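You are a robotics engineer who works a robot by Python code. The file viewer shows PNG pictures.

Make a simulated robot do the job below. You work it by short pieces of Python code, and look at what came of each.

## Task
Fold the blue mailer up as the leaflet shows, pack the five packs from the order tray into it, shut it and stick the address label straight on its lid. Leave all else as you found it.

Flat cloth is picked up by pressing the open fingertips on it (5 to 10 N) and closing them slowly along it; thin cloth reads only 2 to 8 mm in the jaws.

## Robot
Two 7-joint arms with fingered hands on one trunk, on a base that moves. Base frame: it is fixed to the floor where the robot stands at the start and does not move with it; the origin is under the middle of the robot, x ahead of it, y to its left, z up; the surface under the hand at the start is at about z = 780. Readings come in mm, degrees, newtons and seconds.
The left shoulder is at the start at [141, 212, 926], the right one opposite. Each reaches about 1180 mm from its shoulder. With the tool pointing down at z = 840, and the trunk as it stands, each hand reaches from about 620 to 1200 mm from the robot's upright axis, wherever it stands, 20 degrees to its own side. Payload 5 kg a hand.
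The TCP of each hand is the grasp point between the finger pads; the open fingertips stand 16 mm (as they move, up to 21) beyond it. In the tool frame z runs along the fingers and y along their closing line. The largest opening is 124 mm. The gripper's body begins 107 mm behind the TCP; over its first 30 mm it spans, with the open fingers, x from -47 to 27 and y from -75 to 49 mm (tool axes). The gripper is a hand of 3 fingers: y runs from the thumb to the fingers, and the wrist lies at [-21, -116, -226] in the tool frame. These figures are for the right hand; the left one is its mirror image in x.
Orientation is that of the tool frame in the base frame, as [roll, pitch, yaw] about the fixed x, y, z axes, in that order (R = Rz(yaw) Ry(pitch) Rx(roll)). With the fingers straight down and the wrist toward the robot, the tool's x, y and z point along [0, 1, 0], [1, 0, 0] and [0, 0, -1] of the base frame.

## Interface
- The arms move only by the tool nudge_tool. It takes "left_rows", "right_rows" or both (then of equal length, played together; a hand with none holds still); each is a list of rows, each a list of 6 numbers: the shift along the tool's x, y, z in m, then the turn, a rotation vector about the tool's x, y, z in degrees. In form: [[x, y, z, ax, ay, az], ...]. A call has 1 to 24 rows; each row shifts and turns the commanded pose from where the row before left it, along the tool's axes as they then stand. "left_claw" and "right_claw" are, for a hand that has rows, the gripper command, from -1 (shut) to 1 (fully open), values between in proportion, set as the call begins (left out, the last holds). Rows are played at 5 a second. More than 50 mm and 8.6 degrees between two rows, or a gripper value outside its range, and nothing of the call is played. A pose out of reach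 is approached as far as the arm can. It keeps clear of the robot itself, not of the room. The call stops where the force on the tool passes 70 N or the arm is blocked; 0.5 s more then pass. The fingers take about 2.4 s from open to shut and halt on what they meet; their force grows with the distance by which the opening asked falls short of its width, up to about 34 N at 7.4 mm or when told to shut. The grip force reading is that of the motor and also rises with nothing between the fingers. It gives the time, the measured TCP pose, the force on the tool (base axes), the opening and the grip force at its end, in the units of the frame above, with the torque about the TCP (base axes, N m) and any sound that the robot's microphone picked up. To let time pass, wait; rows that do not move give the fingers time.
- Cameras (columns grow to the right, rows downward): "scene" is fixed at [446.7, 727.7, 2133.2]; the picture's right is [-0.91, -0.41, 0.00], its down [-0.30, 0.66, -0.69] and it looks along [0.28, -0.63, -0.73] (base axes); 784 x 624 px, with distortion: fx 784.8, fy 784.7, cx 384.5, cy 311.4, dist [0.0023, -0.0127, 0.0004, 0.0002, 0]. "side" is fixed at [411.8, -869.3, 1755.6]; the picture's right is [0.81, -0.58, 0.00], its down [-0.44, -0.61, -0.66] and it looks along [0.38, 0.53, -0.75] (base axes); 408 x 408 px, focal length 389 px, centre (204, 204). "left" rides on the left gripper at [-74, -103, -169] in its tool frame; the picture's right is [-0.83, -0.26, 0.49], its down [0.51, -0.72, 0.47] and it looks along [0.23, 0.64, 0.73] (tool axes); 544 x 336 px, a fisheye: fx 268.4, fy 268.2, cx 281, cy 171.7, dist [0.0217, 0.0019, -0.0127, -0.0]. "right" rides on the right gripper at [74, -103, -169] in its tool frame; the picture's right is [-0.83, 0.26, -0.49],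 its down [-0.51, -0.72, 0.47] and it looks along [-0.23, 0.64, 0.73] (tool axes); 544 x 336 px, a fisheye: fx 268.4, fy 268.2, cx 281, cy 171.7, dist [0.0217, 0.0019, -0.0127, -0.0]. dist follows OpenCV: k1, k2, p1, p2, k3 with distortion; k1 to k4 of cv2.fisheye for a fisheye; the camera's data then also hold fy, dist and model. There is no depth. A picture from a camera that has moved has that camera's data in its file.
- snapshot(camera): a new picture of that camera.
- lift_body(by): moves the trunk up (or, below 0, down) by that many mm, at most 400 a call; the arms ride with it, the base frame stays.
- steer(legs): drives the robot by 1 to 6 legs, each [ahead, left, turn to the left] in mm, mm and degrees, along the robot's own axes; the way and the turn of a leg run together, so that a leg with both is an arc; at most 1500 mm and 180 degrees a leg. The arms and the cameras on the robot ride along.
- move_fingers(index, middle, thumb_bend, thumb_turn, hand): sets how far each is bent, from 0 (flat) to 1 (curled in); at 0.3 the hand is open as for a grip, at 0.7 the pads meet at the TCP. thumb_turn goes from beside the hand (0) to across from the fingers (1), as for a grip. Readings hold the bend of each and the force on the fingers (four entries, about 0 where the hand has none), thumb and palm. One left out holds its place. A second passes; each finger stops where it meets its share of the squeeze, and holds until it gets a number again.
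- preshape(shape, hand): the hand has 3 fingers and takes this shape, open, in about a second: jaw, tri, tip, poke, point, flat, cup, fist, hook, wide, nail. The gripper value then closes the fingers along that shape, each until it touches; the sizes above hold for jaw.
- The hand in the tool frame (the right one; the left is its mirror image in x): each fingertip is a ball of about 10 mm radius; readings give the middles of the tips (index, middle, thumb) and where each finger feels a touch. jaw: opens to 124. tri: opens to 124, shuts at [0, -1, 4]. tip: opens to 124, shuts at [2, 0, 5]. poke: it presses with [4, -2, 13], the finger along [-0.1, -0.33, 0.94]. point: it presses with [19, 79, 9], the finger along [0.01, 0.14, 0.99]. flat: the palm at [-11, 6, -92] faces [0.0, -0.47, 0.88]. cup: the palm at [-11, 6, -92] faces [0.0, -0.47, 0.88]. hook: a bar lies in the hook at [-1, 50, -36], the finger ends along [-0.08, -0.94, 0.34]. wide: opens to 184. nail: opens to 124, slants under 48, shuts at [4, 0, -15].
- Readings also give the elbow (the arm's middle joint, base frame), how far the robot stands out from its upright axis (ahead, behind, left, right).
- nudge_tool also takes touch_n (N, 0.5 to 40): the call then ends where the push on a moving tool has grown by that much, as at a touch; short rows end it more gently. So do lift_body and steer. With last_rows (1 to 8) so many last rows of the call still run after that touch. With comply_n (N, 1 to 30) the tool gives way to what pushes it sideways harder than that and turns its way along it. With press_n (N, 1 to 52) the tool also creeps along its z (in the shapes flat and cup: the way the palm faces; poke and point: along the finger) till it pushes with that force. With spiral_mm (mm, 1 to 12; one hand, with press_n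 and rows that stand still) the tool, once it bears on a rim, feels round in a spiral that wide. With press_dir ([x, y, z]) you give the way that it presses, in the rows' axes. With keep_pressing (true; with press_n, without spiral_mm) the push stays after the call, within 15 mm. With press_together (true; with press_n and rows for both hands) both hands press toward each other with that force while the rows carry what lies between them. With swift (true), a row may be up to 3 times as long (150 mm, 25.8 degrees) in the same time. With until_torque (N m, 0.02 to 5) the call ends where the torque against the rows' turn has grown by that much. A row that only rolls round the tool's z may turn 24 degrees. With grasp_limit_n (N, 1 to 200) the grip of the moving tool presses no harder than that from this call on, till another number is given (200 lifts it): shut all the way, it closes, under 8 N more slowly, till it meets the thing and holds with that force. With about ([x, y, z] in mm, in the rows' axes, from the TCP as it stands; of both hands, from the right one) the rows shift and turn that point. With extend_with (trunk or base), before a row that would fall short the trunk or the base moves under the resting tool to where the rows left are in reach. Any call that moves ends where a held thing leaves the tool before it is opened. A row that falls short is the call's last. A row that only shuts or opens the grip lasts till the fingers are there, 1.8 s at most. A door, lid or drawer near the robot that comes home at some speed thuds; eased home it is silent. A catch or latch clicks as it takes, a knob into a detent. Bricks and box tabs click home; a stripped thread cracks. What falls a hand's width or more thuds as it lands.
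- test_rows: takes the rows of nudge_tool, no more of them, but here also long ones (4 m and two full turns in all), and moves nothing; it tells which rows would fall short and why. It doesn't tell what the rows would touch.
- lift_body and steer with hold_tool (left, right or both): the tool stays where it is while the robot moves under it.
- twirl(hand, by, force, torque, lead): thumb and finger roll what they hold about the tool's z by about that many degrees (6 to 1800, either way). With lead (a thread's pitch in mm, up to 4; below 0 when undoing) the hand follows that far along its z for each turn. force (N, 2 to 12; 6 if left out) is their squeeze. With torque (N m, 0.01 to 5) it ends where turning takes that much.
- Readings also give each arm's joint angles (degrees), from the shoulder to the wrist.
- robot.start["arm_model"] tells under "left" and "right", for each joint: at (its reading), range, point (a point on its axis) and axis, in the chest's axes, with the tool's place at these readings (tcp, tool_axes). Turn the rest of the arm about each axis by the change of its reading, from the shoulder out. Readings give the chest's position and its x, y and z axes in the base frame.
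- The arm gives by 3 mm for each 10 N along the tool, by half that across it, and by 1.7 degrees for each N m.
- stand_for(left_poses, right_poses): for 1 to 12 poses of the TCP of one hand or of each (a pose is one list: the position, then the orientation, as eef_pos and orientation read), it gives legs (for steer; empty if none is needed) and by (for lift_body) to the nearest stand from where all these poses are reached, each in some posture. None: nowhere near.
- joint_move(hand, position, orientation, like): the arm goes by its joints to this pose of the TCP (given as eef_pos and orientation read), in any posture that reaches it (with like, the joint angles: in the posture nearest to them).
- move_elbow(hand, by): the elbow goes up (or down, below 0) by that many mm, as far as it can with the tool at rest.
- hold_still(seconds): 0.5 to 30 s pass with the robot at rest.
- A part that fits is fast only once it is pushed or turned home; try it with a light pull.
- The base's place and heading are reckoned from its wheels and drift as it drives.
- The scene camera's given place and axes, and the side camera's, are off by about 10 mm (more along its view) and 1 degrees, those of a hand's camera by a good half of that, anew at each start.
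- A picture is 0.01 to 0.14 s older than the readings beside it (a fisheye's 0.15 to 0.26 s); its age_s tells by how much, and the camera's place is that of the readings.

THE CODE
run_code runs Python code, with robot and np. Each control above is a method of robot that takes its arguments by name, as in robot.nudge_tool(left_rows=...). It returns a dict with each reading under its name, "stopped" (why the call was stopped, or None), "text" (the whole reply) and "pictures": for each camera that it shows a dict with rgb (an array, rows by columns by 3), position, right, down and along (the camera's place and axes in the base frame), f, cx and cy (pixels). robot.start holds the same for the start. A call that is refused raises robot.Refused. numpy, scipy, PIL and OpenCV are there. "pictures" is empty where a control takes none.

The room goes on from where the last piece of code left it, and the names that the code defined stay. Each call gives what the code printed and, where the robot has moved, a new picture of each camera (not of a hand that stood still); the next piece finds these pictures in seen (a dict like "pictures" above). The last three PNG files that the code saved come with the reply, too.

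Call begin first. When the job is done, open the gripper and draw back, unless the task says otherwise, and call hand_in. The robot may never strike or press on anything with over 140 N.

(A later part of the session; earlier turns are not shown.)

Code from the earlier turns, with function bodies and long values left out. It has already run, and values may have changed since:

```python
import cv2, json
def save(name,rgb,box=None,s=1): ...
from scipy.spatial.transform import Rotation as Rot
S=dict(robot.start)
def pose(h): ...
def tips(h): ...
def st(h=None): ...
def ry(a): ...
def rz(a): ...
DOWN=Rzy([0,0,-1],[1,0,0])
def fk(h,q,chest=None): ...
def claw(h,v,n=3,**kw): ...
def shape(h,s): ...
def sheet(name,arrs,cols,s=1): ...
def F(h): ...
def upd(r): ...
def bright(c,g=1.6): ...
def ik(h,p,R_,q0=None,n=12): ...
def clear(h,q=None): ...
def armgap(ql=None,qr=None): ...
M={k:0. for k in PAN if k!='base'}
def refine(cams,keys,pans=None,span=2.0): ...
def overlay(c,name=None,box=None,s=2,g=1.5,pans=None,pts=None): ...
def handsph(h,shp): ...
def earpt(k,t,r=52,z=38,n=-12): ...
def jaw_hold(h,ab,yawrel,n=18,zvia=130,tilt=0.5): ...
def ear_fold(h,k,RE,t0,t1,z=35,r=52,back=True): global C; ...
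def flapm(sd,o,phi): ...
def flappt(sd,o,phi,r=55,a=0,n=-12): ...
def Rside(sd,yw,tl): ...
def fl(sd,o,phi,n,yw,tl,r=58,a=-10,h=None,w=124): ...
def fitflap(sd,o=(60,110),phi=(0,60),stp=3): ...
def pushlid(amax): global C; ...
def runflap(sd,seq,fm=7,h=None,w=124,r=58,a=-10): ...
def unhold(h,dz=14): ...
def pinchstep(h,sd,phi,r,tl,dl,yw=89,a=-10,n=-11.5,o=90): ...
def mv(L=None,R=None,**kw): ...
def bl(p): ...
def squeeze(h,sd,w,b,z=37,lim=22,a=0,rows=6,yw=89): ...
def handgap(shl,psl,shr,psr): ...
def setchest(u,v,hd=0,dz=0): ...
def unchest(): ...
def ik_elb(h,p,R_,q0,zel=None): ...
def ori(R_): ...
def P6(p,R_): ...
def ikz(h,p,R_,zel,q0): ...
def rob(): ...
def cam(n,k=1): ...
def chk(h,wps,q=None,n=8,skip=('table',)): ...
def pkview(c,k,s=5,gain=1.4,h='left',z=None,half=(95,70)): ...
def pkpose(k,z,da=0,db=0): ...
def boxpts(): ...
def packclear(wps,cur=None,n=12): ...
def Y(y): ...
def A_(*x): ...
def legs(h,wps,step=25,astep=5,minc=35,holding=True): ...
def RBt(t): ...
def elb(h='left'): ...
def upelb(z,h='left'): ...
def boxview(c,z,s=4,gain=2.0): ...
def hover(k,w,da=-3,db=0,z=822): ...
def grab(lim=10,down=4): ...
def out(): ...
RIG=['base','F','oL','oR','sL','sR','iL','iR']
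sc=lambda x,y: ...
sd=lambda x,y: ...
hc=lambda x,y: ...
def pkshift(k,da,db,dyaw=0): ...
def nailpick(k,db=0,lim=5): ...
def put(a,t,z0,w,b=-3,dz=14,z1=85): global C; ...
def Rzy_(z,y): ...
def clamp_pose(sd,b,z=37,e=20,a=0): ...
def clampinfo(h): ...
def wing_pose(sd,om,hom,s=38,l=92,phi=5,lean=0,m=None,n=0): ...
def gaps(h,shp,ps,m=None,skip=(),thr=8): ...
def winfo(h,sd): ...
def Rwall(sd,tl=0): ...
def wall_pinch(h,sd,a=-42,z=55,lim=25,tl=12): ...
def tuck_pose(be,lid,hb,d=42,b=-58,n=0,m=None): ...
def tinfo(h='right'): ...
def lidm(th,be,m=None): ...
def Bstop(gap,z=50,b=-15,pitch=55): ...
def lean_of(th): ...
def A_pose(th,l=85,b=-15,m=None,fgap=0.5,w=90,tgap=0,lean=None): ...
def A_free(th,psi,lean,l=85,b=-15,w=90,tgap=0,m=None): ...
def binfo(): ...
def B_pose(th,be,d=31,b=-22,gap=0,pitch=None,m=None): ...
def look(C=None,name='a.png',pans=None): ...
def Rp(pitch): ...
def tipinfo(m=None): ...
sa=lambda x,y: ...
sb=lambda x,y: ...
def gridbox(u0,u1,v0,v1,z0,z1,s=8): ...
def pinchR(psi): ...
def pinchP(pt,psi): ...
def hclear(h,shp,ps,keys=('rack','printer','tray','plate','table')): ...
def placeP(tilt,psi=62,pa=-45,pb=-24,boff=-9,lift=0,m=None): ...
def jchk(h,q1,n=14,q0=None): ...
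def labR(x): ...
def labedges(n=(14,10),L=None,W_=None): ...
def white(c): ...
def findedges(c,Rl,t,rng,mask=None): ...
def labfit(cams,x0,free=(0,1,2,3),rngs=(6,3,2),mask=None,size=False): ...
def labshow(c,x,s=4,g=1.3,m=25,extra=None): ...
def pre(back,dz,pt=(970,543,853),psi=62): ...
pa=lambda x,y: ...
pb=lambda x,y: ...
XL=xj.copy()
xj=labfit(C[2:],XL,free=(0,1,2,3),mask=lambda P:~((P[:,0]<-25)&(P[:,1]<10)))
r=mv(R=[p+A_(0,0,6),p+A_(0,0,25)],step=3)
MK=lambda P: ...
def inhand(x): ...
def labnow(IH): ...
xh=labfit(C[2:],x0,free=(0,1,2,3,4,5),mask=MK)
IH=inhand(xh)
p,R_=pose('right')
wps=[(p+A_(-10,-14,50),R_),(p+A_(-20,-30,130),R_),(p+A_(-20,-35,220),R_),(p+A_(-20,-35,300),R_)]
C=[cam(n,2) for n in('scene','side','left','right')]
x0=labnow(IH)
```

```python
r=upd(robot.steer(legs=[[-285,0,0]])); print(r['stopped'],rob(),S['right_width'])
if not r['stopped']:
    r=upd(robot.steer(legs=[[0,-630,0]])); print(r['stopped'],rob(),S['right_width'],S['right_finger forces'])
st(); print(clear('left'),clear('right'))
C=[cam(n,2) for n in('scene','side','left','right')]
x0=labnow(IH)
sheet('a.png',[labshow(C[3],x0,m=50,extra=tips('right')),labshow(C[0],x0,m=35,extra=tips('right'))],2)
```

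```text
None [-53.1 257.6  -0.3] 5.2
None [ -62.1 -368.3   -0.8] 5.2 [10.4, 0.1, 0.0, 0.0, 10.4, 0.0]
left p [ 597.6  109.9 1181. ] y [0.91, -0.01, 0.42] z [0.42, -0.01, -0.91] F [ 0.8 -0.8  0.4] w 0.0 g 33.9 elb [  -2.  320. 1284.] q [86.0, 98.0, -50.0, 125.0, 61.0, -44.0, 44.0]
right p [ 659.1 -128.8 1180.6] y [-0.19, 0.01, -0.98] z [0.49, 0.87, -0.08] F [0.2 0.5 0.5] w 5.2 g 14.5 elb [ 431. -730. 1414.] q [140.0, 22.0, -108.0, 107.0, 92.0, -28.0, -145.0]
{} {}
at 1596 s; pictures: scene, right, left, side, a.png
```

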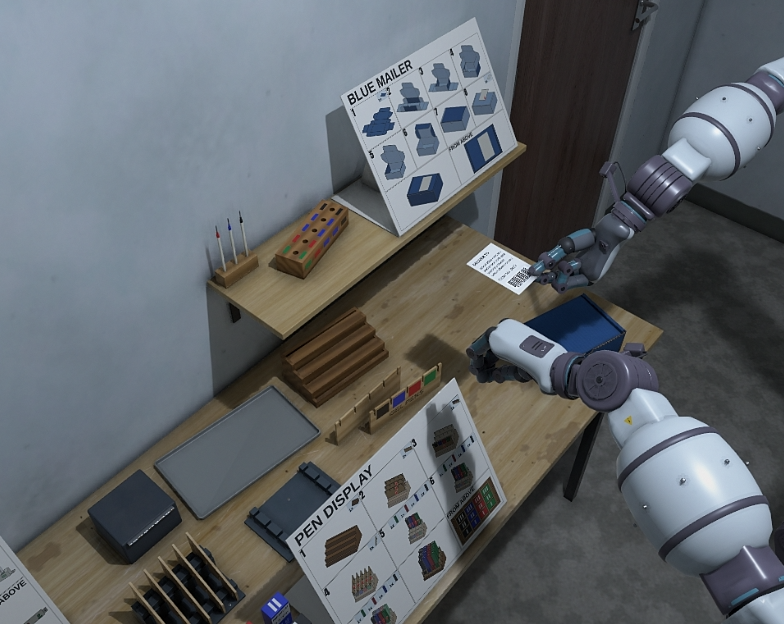

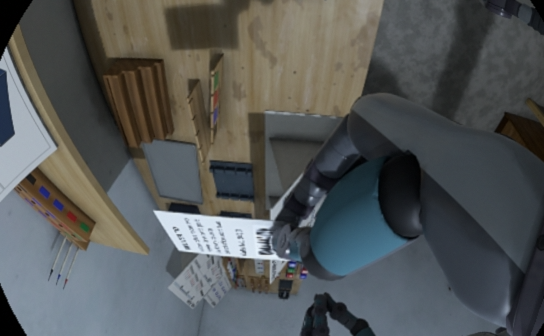

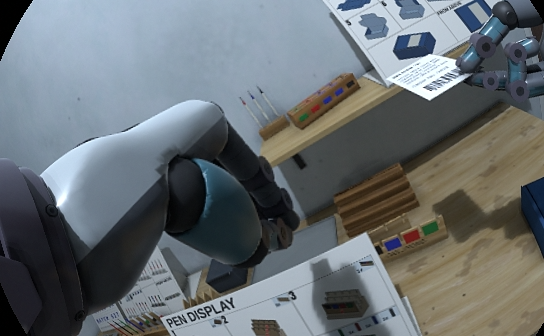

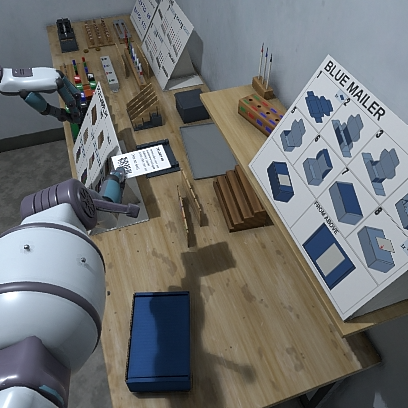

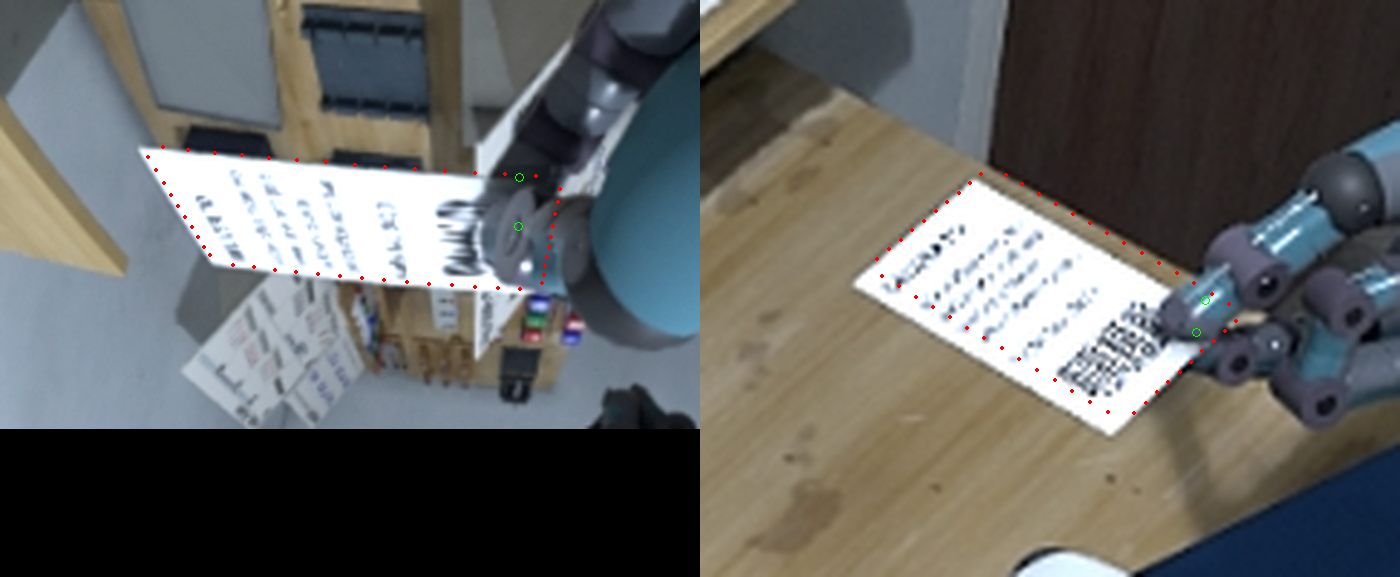

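```python
AC=2.5; BOFF=-8; ZLID=851.8
def labpose(tilt,lift=0,da=0,db=0,dyaw=0,roll=0,m=None):
    m=m or M; Rb=rz(m['yaw']); far=np.array([m['u'],m['v'],ZLID+lift])+Rb@A_(AC+57.5+da,BOFF+db,0)
    Rl=rz(m['yaw']+dyaw)@ry(tilt)@Rot.from_euler('x',roll,degrees=True).as_matrix(); c=far-Rl@A_(57.5,0,0)
    R_=Rl@IH[1].T; return (c-R_@IH[0],R_)
wps=[labpose(6,220),labpose(15,70)]
chk('right',wps+[labpose(15,0)])
for t in (12,15,18): print(t,gaps('right','tip0',labpose(t,0),thr=25),gaps('right','tip30',labpose(t,0),thr=25))
legs('right',wps,step=20,astep=4,holding=False); print(S['right_width'],S['right_finger forces'])
C=[cam(n,3) for n in('scene','side','left','right')]
Mold=dict(M)
print(refine(C[3:],['u','v','yaw'],pans=RIG+['lid'],span=4))
x0=labnow(IH)
sheet('a.png',[overlay(C[3],s=1.8,g=1.5,pans=RIG+['lid']),labshow(C[0],x0,m=60)],2)
save('b.png',bright(C[0],1.4),(385,60,525,230),6)
```

```text
[608.0, -351.0, 1083.0] q [139, 46, -117, 128, 68, -31, -119] elb [343.0, -906.0, 1365.0] e0 {}
[610.0, -352.0, 950.0] q [127, 44, -121, 122, 65, -23, -120] elb [371.0, -895.0, 1295.0] e0 {}
[610.0, -352.0, 880.0] q [118, 43, -120, 119, 55, -22, -117] elb [378.0, -890.0, 1239.0] e0 {}
12 {('i1', 'F'): -6, ('i2', 'F'): -4, ('i3', 'F'): 11, ('m1', 'F'): 3, ('m2', 'F'): 3, ('m3', 'F'): 20, ('palm', 'F'): 18, ('i1', 'lid'): 0, ('i2', 'lid'): 0, ('i3', 'lid'): 4, ('m1', 'lid'): 10, ('m2', 'lid'): 10, ('t2', 'lid'): 23, ('i1', 'tuck'): 1, ('i2', 'tuck'): 1, ('i3', 'tuck'): 10, ('m1', 'tuck'): 10, ('m2', 'tuck'): 10, ('i1', 'eFR'): 1, ('i2', 'eFR'): 21, ('m1', 'eFR'): 23, ('palm', 'eFR'): 20, ('i1', 'wR'): 9, ('i2', 'wR'): 16, ('i1', 'oR'): 3, ('i2', 'oR'): 23, ('palm', 'oR'): 18, ('i1', 'sR'): 4, ('i2', 'sR'): 17, ('palm', 'sR'): 21, ('i1', 'iR'): 4, ('i2', 'iR'): 17, ('palm', 'iR'):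 25} {('i1', 'F'): -7, ('i2', 'F'): -12, ('i3', 'F'): -2, ('m1', 'F'): 3, ('m2', 'F'): 3, ('m3', 'F'): 20, ('palm', 'F'): 18, ('i1', 'lid'): -1, ('i2', 'lid'): -11, ('i3', 'lid'): -11, ('m1', 'lid'): 10, ('m2', 'lid'): 10, ('i1', 'tuck'): -1, ('i2', 'tuck'): -11, ('i3', 'tuck'): -8, ('m1', 'tuck'): 10, ('m2', 'tuck'): 10, ('i1', 'eFR'): 4, ('i2', 'eFR'): 21, ('m1', 'eFR'): 23, ('palm', 'eFR'): 20, ('i1', 'wR'): 12, ('i2', 'wR'): 18, ('i1', 'oR'): 7, ('i2', 'oR'): 24, ('palm', 'oR'): 18, ('i1', 'sR'): 9, ('i2', 'sR'): 22, ('palm', 'sR'): 21, ('i1', 'iR'): 8, ('i2', 'iR'): 19, ('palm', 'iR'): 25}
15 {('i1', 'F'): 0, ('i2', 'F'): 2, ('i3', 'F'): 15, ('m1', 'F'): 4, ('m2', 'F'): 4, ('palm', 'F'): 22, ('i1', 'lid'): 7, ('i2', 'lid'): 7, ('i3', 'lid'): 9, ('m1', 'lid'): 13, ('m2', 'lid'): 13, ('i1', 'tuck'): 7, ('i2', 'tuck'): 7, ('i3', 'tuck'): 15, ('m1', 'tuck'): 13, ('m2', 'tuck'): 13, ('i1', 'eFR'): 6, ('i2', 'eFR'): 23, ('m1', 'eFR'): 25, ('palm', 'eFR'): 23, ('i1', 'wR'): 13, ('i2', 'wR'): 19, ('i1', 'oR'): 5, ('i2', 'oR'): 25, ('palm', 'oR'): 21, ('i1', 'sR'): 6, ('i2', 'sR'): 19, ('palm', 'sR'): 24, ('i1', 'iR'): 6, ('i2', 'iR'): 19} {('i1', 'F'): -7, ('i2', 'F'): -12, ('i3', 'F'): -2, ('m1', 'F'): 4, ('m2', 'F'): 4, ('palm', 'F'): 22, ('i1', 'lid'): 0, ('i2', 'lid'): -8, ('i3', 'lid'): -7, ('m1', 'lid'): 13, ('m2', 'lid'): 13, ('i1', 'tuck'): -1, ('i2', 'tuck'): -7, ('i3', 'tuck'): -6, ('m1', 'tuck'): 13, ('m2', 'tuck'): 13, ('i1', 'eFR'): 4, ('i2', 'eFR'): 21, ('m1', 'eFR'): 25, ('palm', 'eFR'): 23, ('i1', 'wR'): 13, ('i2', 'wR'): 19, ('i1', 'oR'): 7, ('i2', 'oR'): 24, ('palm', 'oR'): 21, ('i1', 'sR'): 9, ('i2', 'sR'): 20, ('palm', 'sR'): 24, ('i1', 'iR'): 9, ('i2', 'iR'): 20}
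18 {('i1', 'F'): 7, ('i2', 'F'): 9, ('i3', 'F'): 20, ('m1', 'F'): 9, ('m2', 'F'): 9, ('i1', 'lid'): 13, ('i2', 'lid'): 13, ('i3', 'lid'): 15, ('m1', 'lid'): 17, ('m2', 'lid'): 17, ('i1', 'tuck'): 14, ('i2', 'tuck'): 14, ('i3', 'tuck'): 20, ('m1', 'tuck'): 17, ('m2', 'tuck'): 17, ('i1', 'eFR'): 11, ('i1', 'wR'): 18, ('i2', 'wR'): 24, ('i1', 'oR'): 10, ('palm', 'oR'): 25, ('i1', 'sR'): 10, ('i2', 'sR'): 22, ('i1', 'iR'): 10, ('i2', 'iR'): 22} {('i1', 'F'): -6, ('i2', 'F'): -7, ('i3', 'F'): 0, ('m1', 'F'): 9, ('m2', 'F'): 9, ('i1', 'lid'): 2, ('i2', 'lid'): -1, ('i3', 'lid'): 0, ('m1', 'lid'): 17, ('m2', 'lid'): 17, ('i1', 'tuck'): 3, ('i2', 'tuck'): -1, ('i3', 'tuck'): 1, ('m1', 'tuck'): 17, ('m2', 'tuck'): 17, ('i1', 'eFR'): 8, ('i2', 'eFR'): 22, ('i1', 'wR'): 15, ('i2', 'wR'): 20, ('i1', 'oR'): 8, ('i2', 'oR'): 24, ('palm', 'oR'): 25, ('i1', 'sR'): 10, ('i2', 'sR'): 20, ('i1', 'iR'): 10, ('i2', 'iR'): 20}
[606.0, -353.0, 1085.0] w 5.0 elb [339.0, -912.0, 1364.0] [140, 46, -117, 128, 69, -31, -120] {}
[612.0, -352.0, 949.0] w 5.0 elb [371.0, -893.0, 1289.0] [128, 44, -120, 122, 65, -24, -120] {}
5.0 [10.5, 0.1, 0.1, 0.0, 10.3, 0.0]
{'u': 653.8, 'v': -343.3, 'yaw': -19.4}
at 1602 s; pictures: scene, right, side, a.png, b.png
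```

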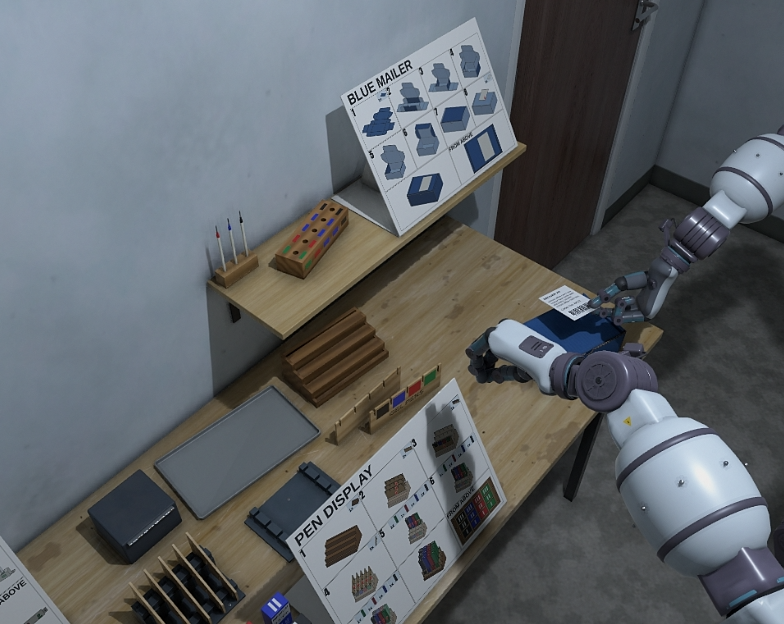

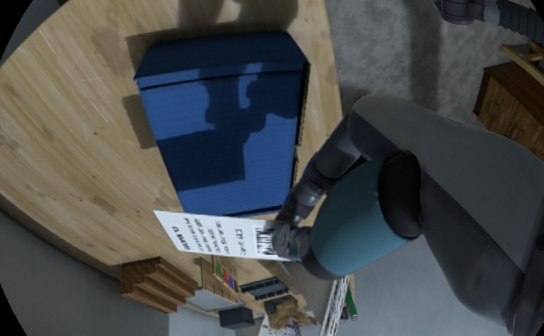

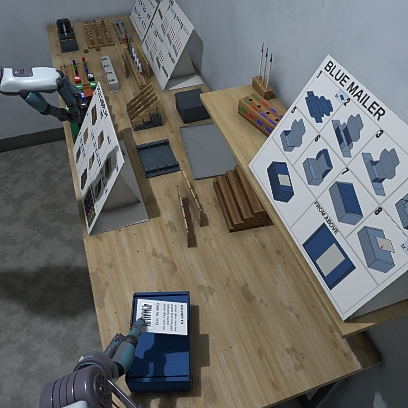

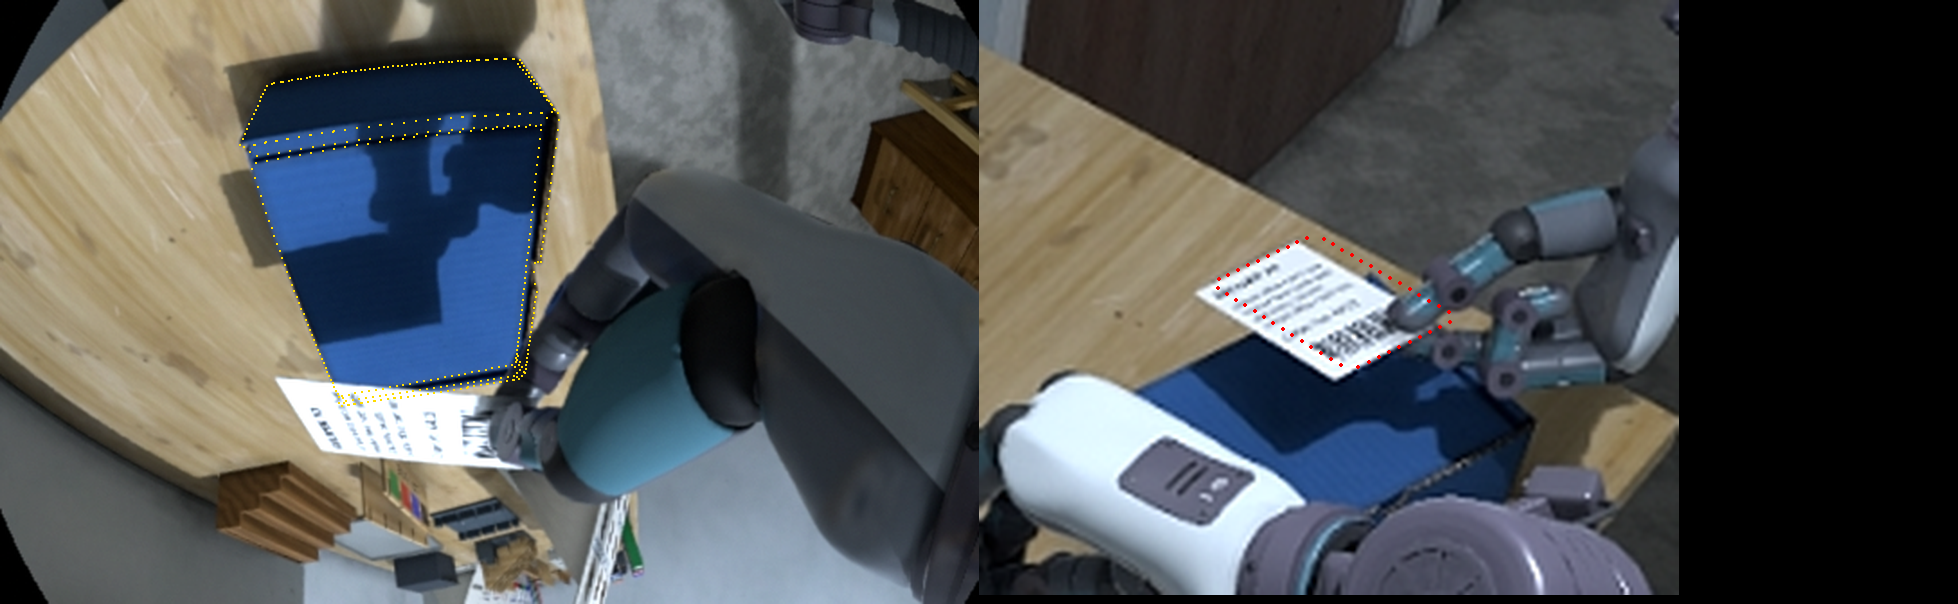

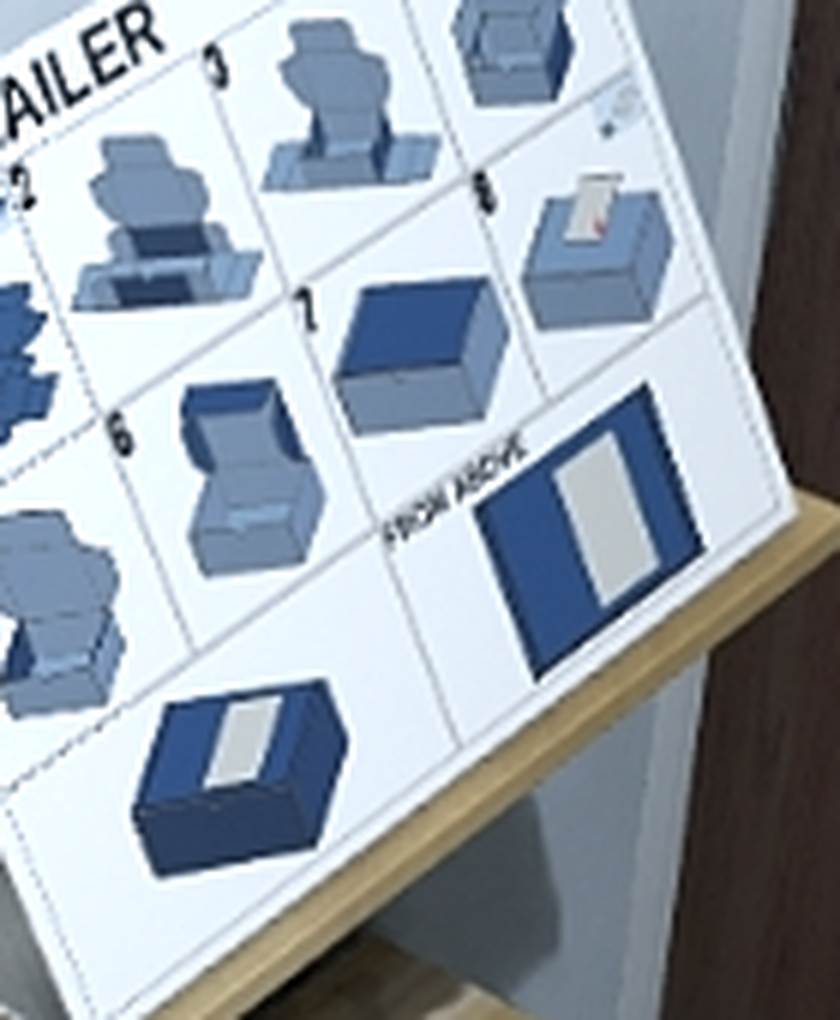

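```python
cs4=cam('scene',6); cd4=cam('side',6)
src=np.array([[475,508],[648,382],[706,549],[537,682]],np.float32)/6+[385,60]-0.5
def rect(c,src,name):
    s=4; dst=np.array([[20,20],[20+219,20],[20+219,20+142],[20,20+142]],np.float32)*s
    Hm=cv2.getPerspectiveTransform(src.astype(np.float32),dst); im=cv2.warpPerspective(c['rgb'],Hm,(259*s,182*s),flags=cv2.INTER_CUBIC)
    g=im[...,0].astype(float); row=g[70*s:110*s].mean(0); col=g[:,135*s:160*s].mean(1)
    def edges(p):
        d=np.diff(cv2.GaussianBlur(p[None],(0,0),3)[0]); from scipy.signal import find_peaks
        k,_=find_peaks(np.abs(d),height=np.abs(d).max()*0.25,distance=10); return (k+.5)/s
    print(name,'x',edges(row),'y',edges(col)); return im
a=rect(cs4,src,'scene')
b=rect(cd4,np.array([[300,246],[322,224],[356,272],[334,297]],np.float32),'side')
sheet('a.png',[a,b],2,0.8)
```

```text
scene x [ 17.1 109.4 183.9 238.1] y [ 18.9  33.6 148.4 162.6]
side x [ 19.6  27.9  48.9 231.9 256.9] y [ 19.4  72.4 117.1 149.6]
at 1602 s; pictures: a.png
```

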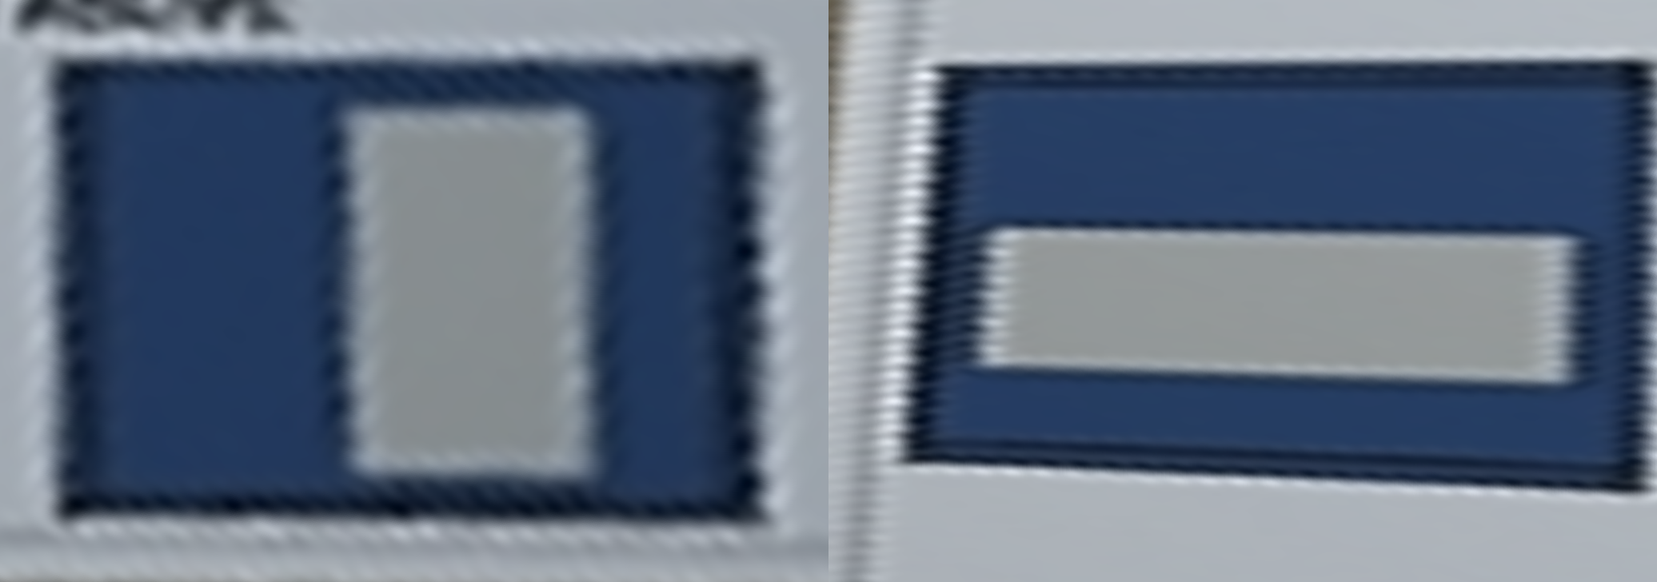

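```python
AC=1.5; BOFF=-16
def pinP(pt,yaw=-20,pitch=25):
    R_=rz(M['yaw']+yaw)@ry(-pitch)@DOWN; return (np.array(pt,float)-R_@A_(-4,3,4),R_)
def labpt(tilt,a,b,n,lift=0):
    Rb=rz(M['yaw']); far=np.array([M['u'],M['v'],ZLID+lift])+Rb@A_(AC+57.5,BOFF,0); return far+Rb@ry(tilt)@A_(a-57.5,b,n)
for yaw in (0,-20,-35):
    g=pinP(labpt(20,46,0,10),yaw)
    q,e=ikz('left',*g,1150,[70,50,-80,120,-20,-60,80]); print(yaw,q.round(),round(e,1),fk('left',q)[2][3].round(),clear('left',q),handgap('poke',g,'tip0',labpose(20)))
g=pinP(labpt(20,46,0,10),-10)
wl=[(A_(640,-80,1150),rz(-15)@ry(-25)@DOWN),(g[0]+A_(0,100,150),g[1]),(g[0]+A_(0,0,70),g[1])]
q=chk('left',wl)
qr,e=ik('right',*labpose(20,20)); print(armgap(q,qr))
```

```text
0 [ 105.   41. -104.  115.    6.  -56.   90.] 0.0 [ 394.  124. 1150.] {} (-6, 't0', 't2')
-20 [ 103.   45. -101.  110.   13.  -30.   71.] 0.0 [ 368.  155. 1150.] {} (21, 't0', 't2')
-35 [103.  46. -99. 104.  50. -14.  28.] 0.0 [ 364.  159. 1150.] {} (41, 't0', 't2')
[640.0, -80.0, 1150.0] q [88, 77, -49, 128, 54, -54, 44] elb [153.0, 301.0, 1196.0] e0 {}
[695.0, -270.0, 1017.0] q [83, 54, -58, 120, 39, -50, 41] elb [287.0, 207.0, 1087.0] e0 {}
[695.0, -370.0, 937.0] q [78, 41, -62, 117, 23, -54, 46] elb [325.0, 131.0, 1016.0] e0 {}
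(62, 'cam', 'hand')
at 1602 s; pictures: none, as the robot has not moved
```

```python
for yaw in (-40,-55,-70):
    g=pinP(labpt(20,46,0,10),yaw,22)
    wl=[(A_(640,-80,1150),rz(-15)@ry(-25)@DOWN),(g[0]+A_(0,100,150),g[1]),(g[0]+A_(0,0,70),g[1]),g]
    q=chk('left',wl); print(yaw,handgap('poke',g,'tip30',labpose(20)),armgap(q,qr),gaps('left','poke',g,thr=30))
    nm,P_,r=handsph('left','poke'); P_=P_@g[1].T+g[0]; Rl=rz(M['yaw'])@ry(20); L_=(P_-labpt(20,0,0,0))@Rl
    d=np.linalg.norm(np.c_[np.maximum(abs(L_[:,0])-57.5,0),np.maximum(abs(L_[:,1])-38.5,0),L_[:,2]],axis=1)-r; print({n:round(min(d[i] for i in range(len(nm)) if nm[i]==n)) for n in set(nm)})
```

```text
[640.0, -80.0, 1150.0] q [88, 77, -49, 128, 54, -54, 44] elb [153.0, 301.0, 1196.0] e0 {}
[698.0, -270.0, 1018.0] q [88, 53, -59, 106, 90, -44, -17] elb [301.0, 205.0, 1107.0] e0 {}
[698.0, -370.0, 938.0] q [85, 44, -65, 105, 75, -39, -7] elb [339.0, 147.0, 1060.0] e0 {}
[698.0, -370.0, 868.0] q [81, 43, -66, 101, 74, -34, -11] elb [328.0, 140.0, 1032.0] e0 {}
-40 (43, 't2', 't2') (122, 'cam', 'hand') {('i2', 'Bk'): 22, ('i3', 'Bk'): 10, ('i2', 'lid'): 18, ('i3', 'lid'): 3, ('t1', 'lid'): 23, ('t2', 'lid'): 23}
{'i1': 42, 'm3': 35, 'wrist': 85, 'cam': 95, 'm1': 53, 'palm': 66, 'i3': 0, 'm2': 35, 't2': 5, 't0': 12, 't1': 5, 'i2': 14}
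[640.0, -80.0, 1150.0] q [88, 77, -49, 128, 54, -54, 44] elb [153.0, 301.0, 1196.0] e0 {}
[700.0, -270.0, 1018.0] q [88, 49, -56, 98, 107, -54, -41] elb [322.0, 181.0, 1094.0] e0 {}
[700.0, -370.0, 938.0] q [85, 41, -62, 96, 98, -46, -37] elb [353.0, 127.0, 1054.0] e0 {}
[700.0, -370.0, 868.0] q [80, 39, -62, 93, 98, -44, -43] elb [342.0, 119.0, 1023.0] e0 {}
-55 (50, 't2', 't2') (136, 'hand', 'hand') {('i2', 'Bk'): 22, ('i3', 'Bk'): 10, ('i2', 'lid'): 18, ('i3', 'lid'): 3, ('t1', 'lid'): 22, ('t2', 'lid'): 22}
{'i1': 42, 'm3': 37, 'wrist': 102, 'cam': 100, 'm1': 53, 'palm': 78, 'i3': 0, 'm2': 37, 't2': 8, 't0': 23, 't1': 8, 'i2': 14}
[640.0, -80.0, 1150.0] q [88, 77, -49, 128, 54, -54, 44] elb [153.0, 301.0, 1196.0] e0 {}
[701.0, -271.0, 1018.0] q [89, 44, -54, 88, 117, -68, -57] elb [352.0, 149.0, 1089.0] e0 {'penleaf': (81, 'fore')}
[701.0, -371.0, 938.0] q [86, 36, -59, 87, 110, -60, -56] elb [376.0, 94.0, 1049.0] e0 {'penleaf': (80, 'fore')}
[701.0, -371.0, 868.0] q [82, 35, -60, 83, 110, -58, -62] elb [365.0, 85.0, 1019.0] e0 {}
-70 (57, 'i1', 't2') (138, 'hand', 'hand') {('i2', 'Bk'): 22, ('i3', 'Bk'): 10, ('i2', 'lid'): 18, ('i3', 'lid'): 3, ('t1', 'lid'): 22, ('t2', 'lid'): 22}
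{'i1': 42, 'm3': 39, 'wrist': 118, 'cam': 113, 'm1': 52, 'palm': 86, 'i3': 0, 'm2': 39, 't2': 11, 't0': 33, 't1': 11, 'i2': 14}
at 1602 s; pictures: none, as the robot has not moved
```

```python
shape('left','poke')
g=pinP(labpt(20,46,0,10),-55,14)
wl=[(A_(640,-80,1150),rz(-15)@ry(-25)@DOWN),(g[0]+A_(0,130,170),g[1])]
legs('left',wl,step=25,astep=5,holding=False)
mv(R=[labpose(20,25)],step=10,astep=3)
mv(L=[(g[0]+A_(0,60,85),g[1])],step=15)
print(armgap(),handgap('poke',pose('left'),'tip0',pose('right')),S['right_width'],S['left_fingertips'])
C=[cam(n,3) for n in('scene','side','left','right')]
x0=labnow(IH); print(x0.round(1))
for c in C[2:]:
    Mk=dict(M); print(refine([c],['u','v','yaw'],pans=RIG+['lid'],span=3)); c['M']=dict(M); M.update(Mk)
def ov(c,x,s=1.7):
    Mk=dict(M); M.update(c.get('M',M)); P,_=labedges(); a=overlay(c,s=s,g=1.4,pans=RIG+['lid'],pts=P@labR(x).T+x[:3]); M.update(Mk); return a
sheet('a.png',[ov(C[2],x0),ov(C[3],x0)],2)
```

```text
[641.0, -79.0, 1149.0] w 0.0 elb [154.0, 296.0, 1192.0] [85, 76, -47, 128, 53, -55, 44] {}
[699.0, -241.0, 1039.0] w 0.0 elb [331.0, 176.0, 1111.0] [90, 48, -54, 96, 102, -64, -36] {}
right p [ 599.  -366.7  913.5] y [-0.51, 0.18, -0.84] z [0.66, 0.7, -0.25] F [-0.4 -0.2 -1.1] w 4.9 g 15.2 elb [ 367. -900. 1291.] q [126.0, 44.0, -125.0, 120.0, 73.0, -18.0, -127.0]
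left p [ 698.5 -310.1  953.2] y [0.26, -0.93, 0.24] z [0.06, -0.23, -0.97] F [ 0.  -0.7  0.6] w 0.0 g 0.1 elb [ 344.  143. 1073.] q [86.0, 43.0, -59.0, 96.0, 96.0, -57.0, -35.0]
(178, 'hand', 'hand') (85, 'i3', 't2') 4.9 [[-5.4, 1.0, 3.8], [13.0, -4.7, -57.0], [-8.1, -4.8, -49.9]]
[ 653.1 -357.6  896.9  -18.8   20.2    0.5]
{'u': 652.1, 'v': -342.0, 'yaw': -19.1}
{'u': 656.7, 'v': -342.0, 'yaw': -19.8}
at 1614 s; pictures: scene, right, left, side, a.png
```

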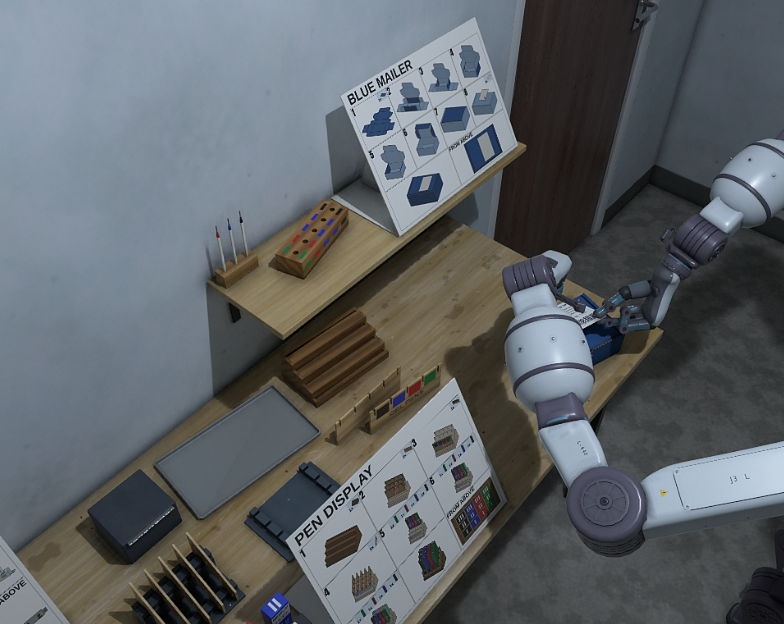

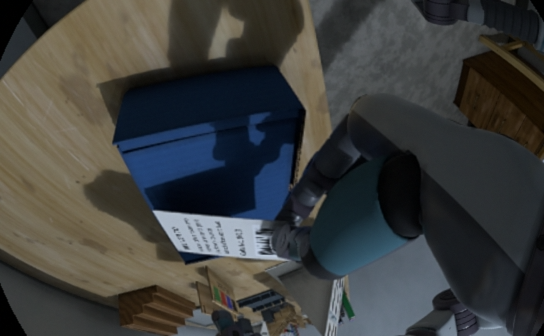

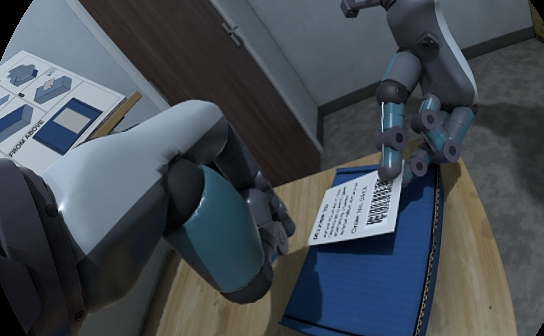

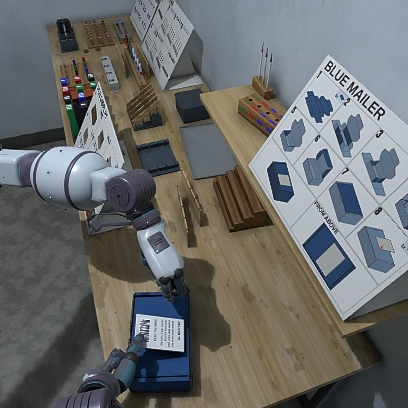

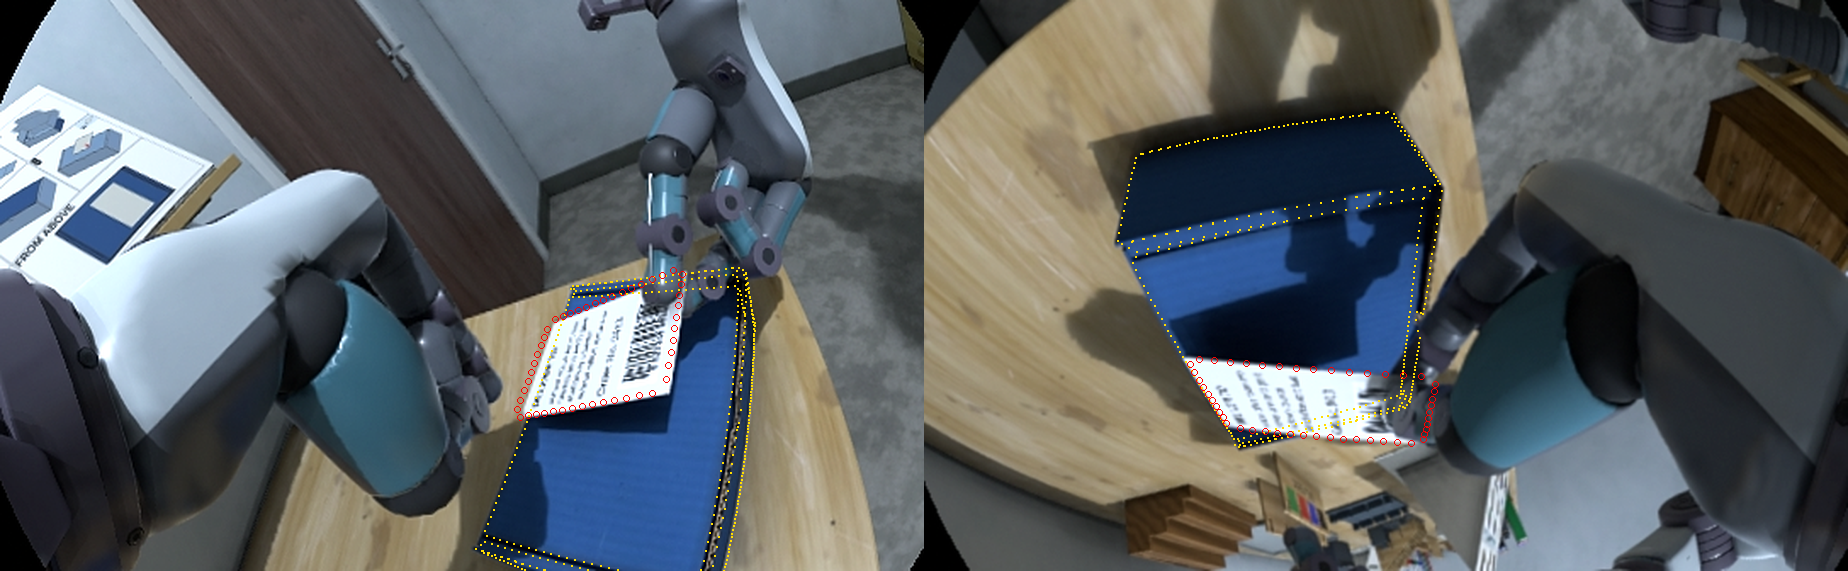

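```python
def tie(c,span=2,v=True):
    Mk=dict(M); r=refine([c],['u','v','yaw'],pans=RIG+['lid'],span=span); Mc=dict(M); M.update(Mk)
    Rd=rz(M['yaw']-Mc['yaw']); d={k:c[k] for k in c if k not in('G','Wt','ws','M')}
    d['position']=A_(M['u'],M['v'],0)+Rd@(c['position']-A_(Mc['u'],Mc['v'],0))
    for a in('right','down','along'): d[a]=Rd@c[a]
    if v: print('  tie',r)
    return d
def labrel(x):
    Rl=labR(x); cs_=[bl(Rl@A_(sa_*57.5,sb_*38.5,0)+x[:3]).tolist() for sa_,sb_ in((1,1),(1,-1),(-1,1),(-1,-1))]
    far=np.array(cs_[0])-cs_[1]; print('  yaw rel %.1f (far edge %.1f) tilt %.1f roll %.1f'%(x[3]-M['yaw'],-np.degrees(np.arctan2(far[0],far[1])),x[4],x[5]),'farL farR nearL nearR',cs_)
M.update(u=654.5,v=-342,yaw=-19.4)
Ct=[tie(C[1],4),tie(C[2]),tie(C[3])]
xa=labfit(Ct[1:],x0,free=(0,1,2,3,4,5),mask=MK); labrel(xa)
xb=labfit(Ct,xa,free=(0,1,2,3,4,5),mask=MK,rngs=(3,2,2)); labrel(xb)
for c in Ct: labrel(labfit([c],xb,free=(0,1,3),mask=MK,rngs=(3,2)))
print('predicted'); labrel(x0)
sheet('a.png',[labshow(c,xb,m=30) for c in Ct[:2]],2)
```

```text
tie {'u': 660.8, 'v': -335.5, 'yaw': -19.3}
  tie {'u': 652.0, 'v': -342.1, 'yaw': -19.1}
  tie {'u': 657.2, 'v': -341.9, 'yaw': -20.3}
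lab [653.0, -356.6, 895.2, -19.3, 20.3, 0.3, 115.0, 77.0] n [38, 34] med res 0.05
  yaw rel 0.1 (far edge -0.1) tilt 20.3 roll 0.3 farL farR nearL nearR [[57.4, 24.3, 95.5], [57.3, -52.7, 95.0], [-50.5, 24.1, 135.4], [-50.6, -52.9, 134.9]]
lab [653.0, -356.8, 895.1, -19.1, 20.2, 0.4, 115.0, 77.0] n [38, 38, 34] med res 0.24
  yaw rel 0.3 (far edge 0.1) tilt 20.2 roll 0.4 farL farR nearL nearR [[57.4, 24.3, 95.4], [57.5, -52.7, 94.9], [-50.5, 23.8, 135.2], [-50.4, -53.2, 134.7]]
lab [653.0, -357.8, 895.1, -17.8, 20.2, 0.4, 115.0, 77.0] n [38] med res 0.03
  yaw rel 1.6 (far edge 1.5) tilt 20.2 roll 0.4 farL farR nearL nearR [[56.8, 24.5, 95.4], [58.8, -52.4, 94.9], [-51.0, 21.6, 135.2], [-49.1, -55.4, 134.7]]
lab [652.7, -356.7, 895.1, -19.9, 20.2, 0.4, 115.0, 77.0] n [38] med res 0.02
  yaw rel -0.5 (far edge -0.6) tilt 20.2 roll 0.4 farL farR nearL nearR [[57.6, 23.5, 95.4], [56.8, -53.4, 94.9], [-50.3, 24.4, 135.2], [-51.1, -52.6, 134.7]]
lab [653.1, -356.8, 895.1, -18.7, 20.2, 0.4, 115.0, 77.0] n [34] med res 0.05
  yaw rel 0.7 (far edge 0.5) tilt 20.2 roll 0.4 farL farR nearL nearR [[57.2, 24.7, 95.4], [57.9, -52.3, 94.9], [-50.7, 23.5, 135.2], [-50.0, -53.5, 134.7]]
predicted
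  yaw rel 0.6 (far edge 0.4) tilt 20.2 roll 0.5 farL farR nearL nearR [[57.5, 23.9, 97.3], [58.0, -53.1, 96.6], [-50.4, 22.8, 137.1], [-49.9, -54.2, 136.4]]
at 1614 s; pictures: a.png
```

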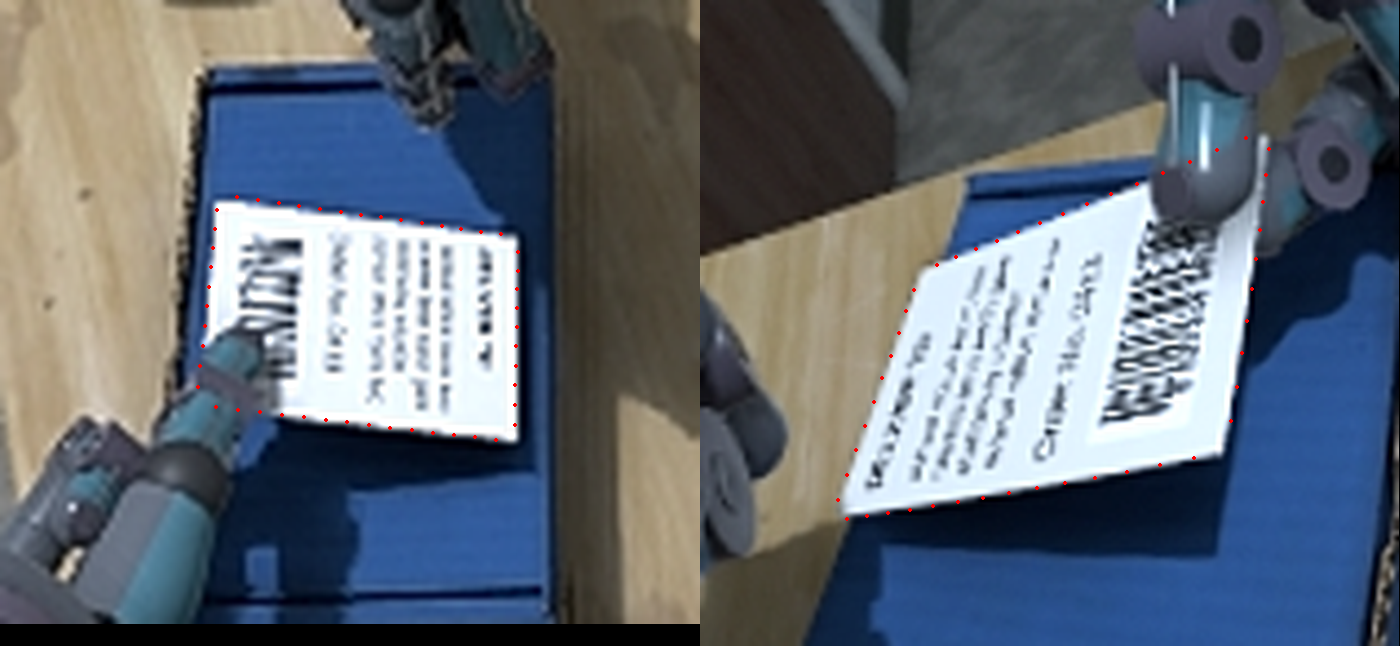

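```python
IH=inhand(xb); ZLID=852.7; AC=2.0
print(gaps('right','tip0',labpose(19,0),thr=12))
mv(R=[labpose(19,8),labpose(19,2)],step=3,astep=2)
g=pinP(labpt(19,46,0,10),-55,14)
mv(L=[(g[0]+A_(0,0,25),g[1])],step=10)
binfo()
C=[cam(n,3) for n in('scene','side','left','right')]
Ct=[tie(C[1],4),tie(C[2]),tie(C[3])]
x0=labnow(IH); labrel(x0)
MK2=lambda P:MK(P)
xb=labfit(Ct,x0,free=(0,1,2,3,4,5),mask=MK2,rngs=(3,2,2)); labrel(xb)
xl=labfit([C[2]],xb,free=(0,1,3),mask=MK2); print('left tip in label frame (left cam)',(labR(xl).T@(tips('left')[0]-xl[:3])).round(1))
sheet('a.png',[labshow(Ct[2],xb,m=50),labshow(C[2],xl,m=40,extra=tips('left')[:1])],2)
```

```text
{}
right p [ 599.  -370.1  890.1] y [-0.5, 0.16, -0.85] z [0.67, 0.7, -0.26] F [0.3 0.2 0.3] w 4.9 g 15.3 elb [ 367. -897. 1269.] q [124.0, 44.0, -124.0, 120.0, 68.0, -19.0, -124.0]
left p [ 702.4 -369.3  893.7] y [0.26, -0.94, 0.24] z [0.06, -0.23, -0.97] F [ 0.5 -0.9  0.3] w 0.0 g 0.0 elb [ 358.  103. 1044.] q [83.0, 37.0, -62.0, 93.0, 90.0, -53.0, -34.0]
   left F [ 0.7 -0.7  0.3] [0.0, 0.0, 0.0, 0.1, 0.1, 0.0] []
   right F [-0.  -0.3 -0.2] [10.4, 0.0, 0.0, 0.0, 10.3, 0.0] [[-39.8, -43.8, 108.2], None, [-38.8, -44.4, 109.6]]
  tie {'u': 660.5, 'v': -334.5, 'yaw': -18.3}
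  tie {'u': 654.2, 'v': -342.8, 'yaw': -19.3}
  tie {'u': 655.4, 'v': -344.2, 'yaw': -18.8}
  yaw rel -0.0 (far edge 0.2) tilt 18.9 roll -0.6 farL farR nearL nearR [[59.3, 20.7, 73.1], [59.6, -56.3, 73.9], [-49.5, 20.7, 110.4], [-49.2, -56.3, 111.1]]
lab [653.8, -360.9, 874.3, -19.7, 19.0, -0.3, 115.0, 77.0] n [34, 14, 34] med res 0.06
  yaw rel -0.3 (far edge -0.2) tilt 19.0 roll -0.3 farL farR nearL nearR [[60.1, 20.1, 75.4], [59.8, -56.9, 75.8], [-48.6, 20.8, 112.8], [-48.9, -56.2, 113.2]]
lab [651.6, -362.1, 874.3, -22.3, 19.0, -0.3, 115.0, 77.0] n [24] med res 0.29
left tip in label frame (left cam) [38.9  7.6 30.3]
at 1618 s; pictures: scene, right, left, side, a.png
```

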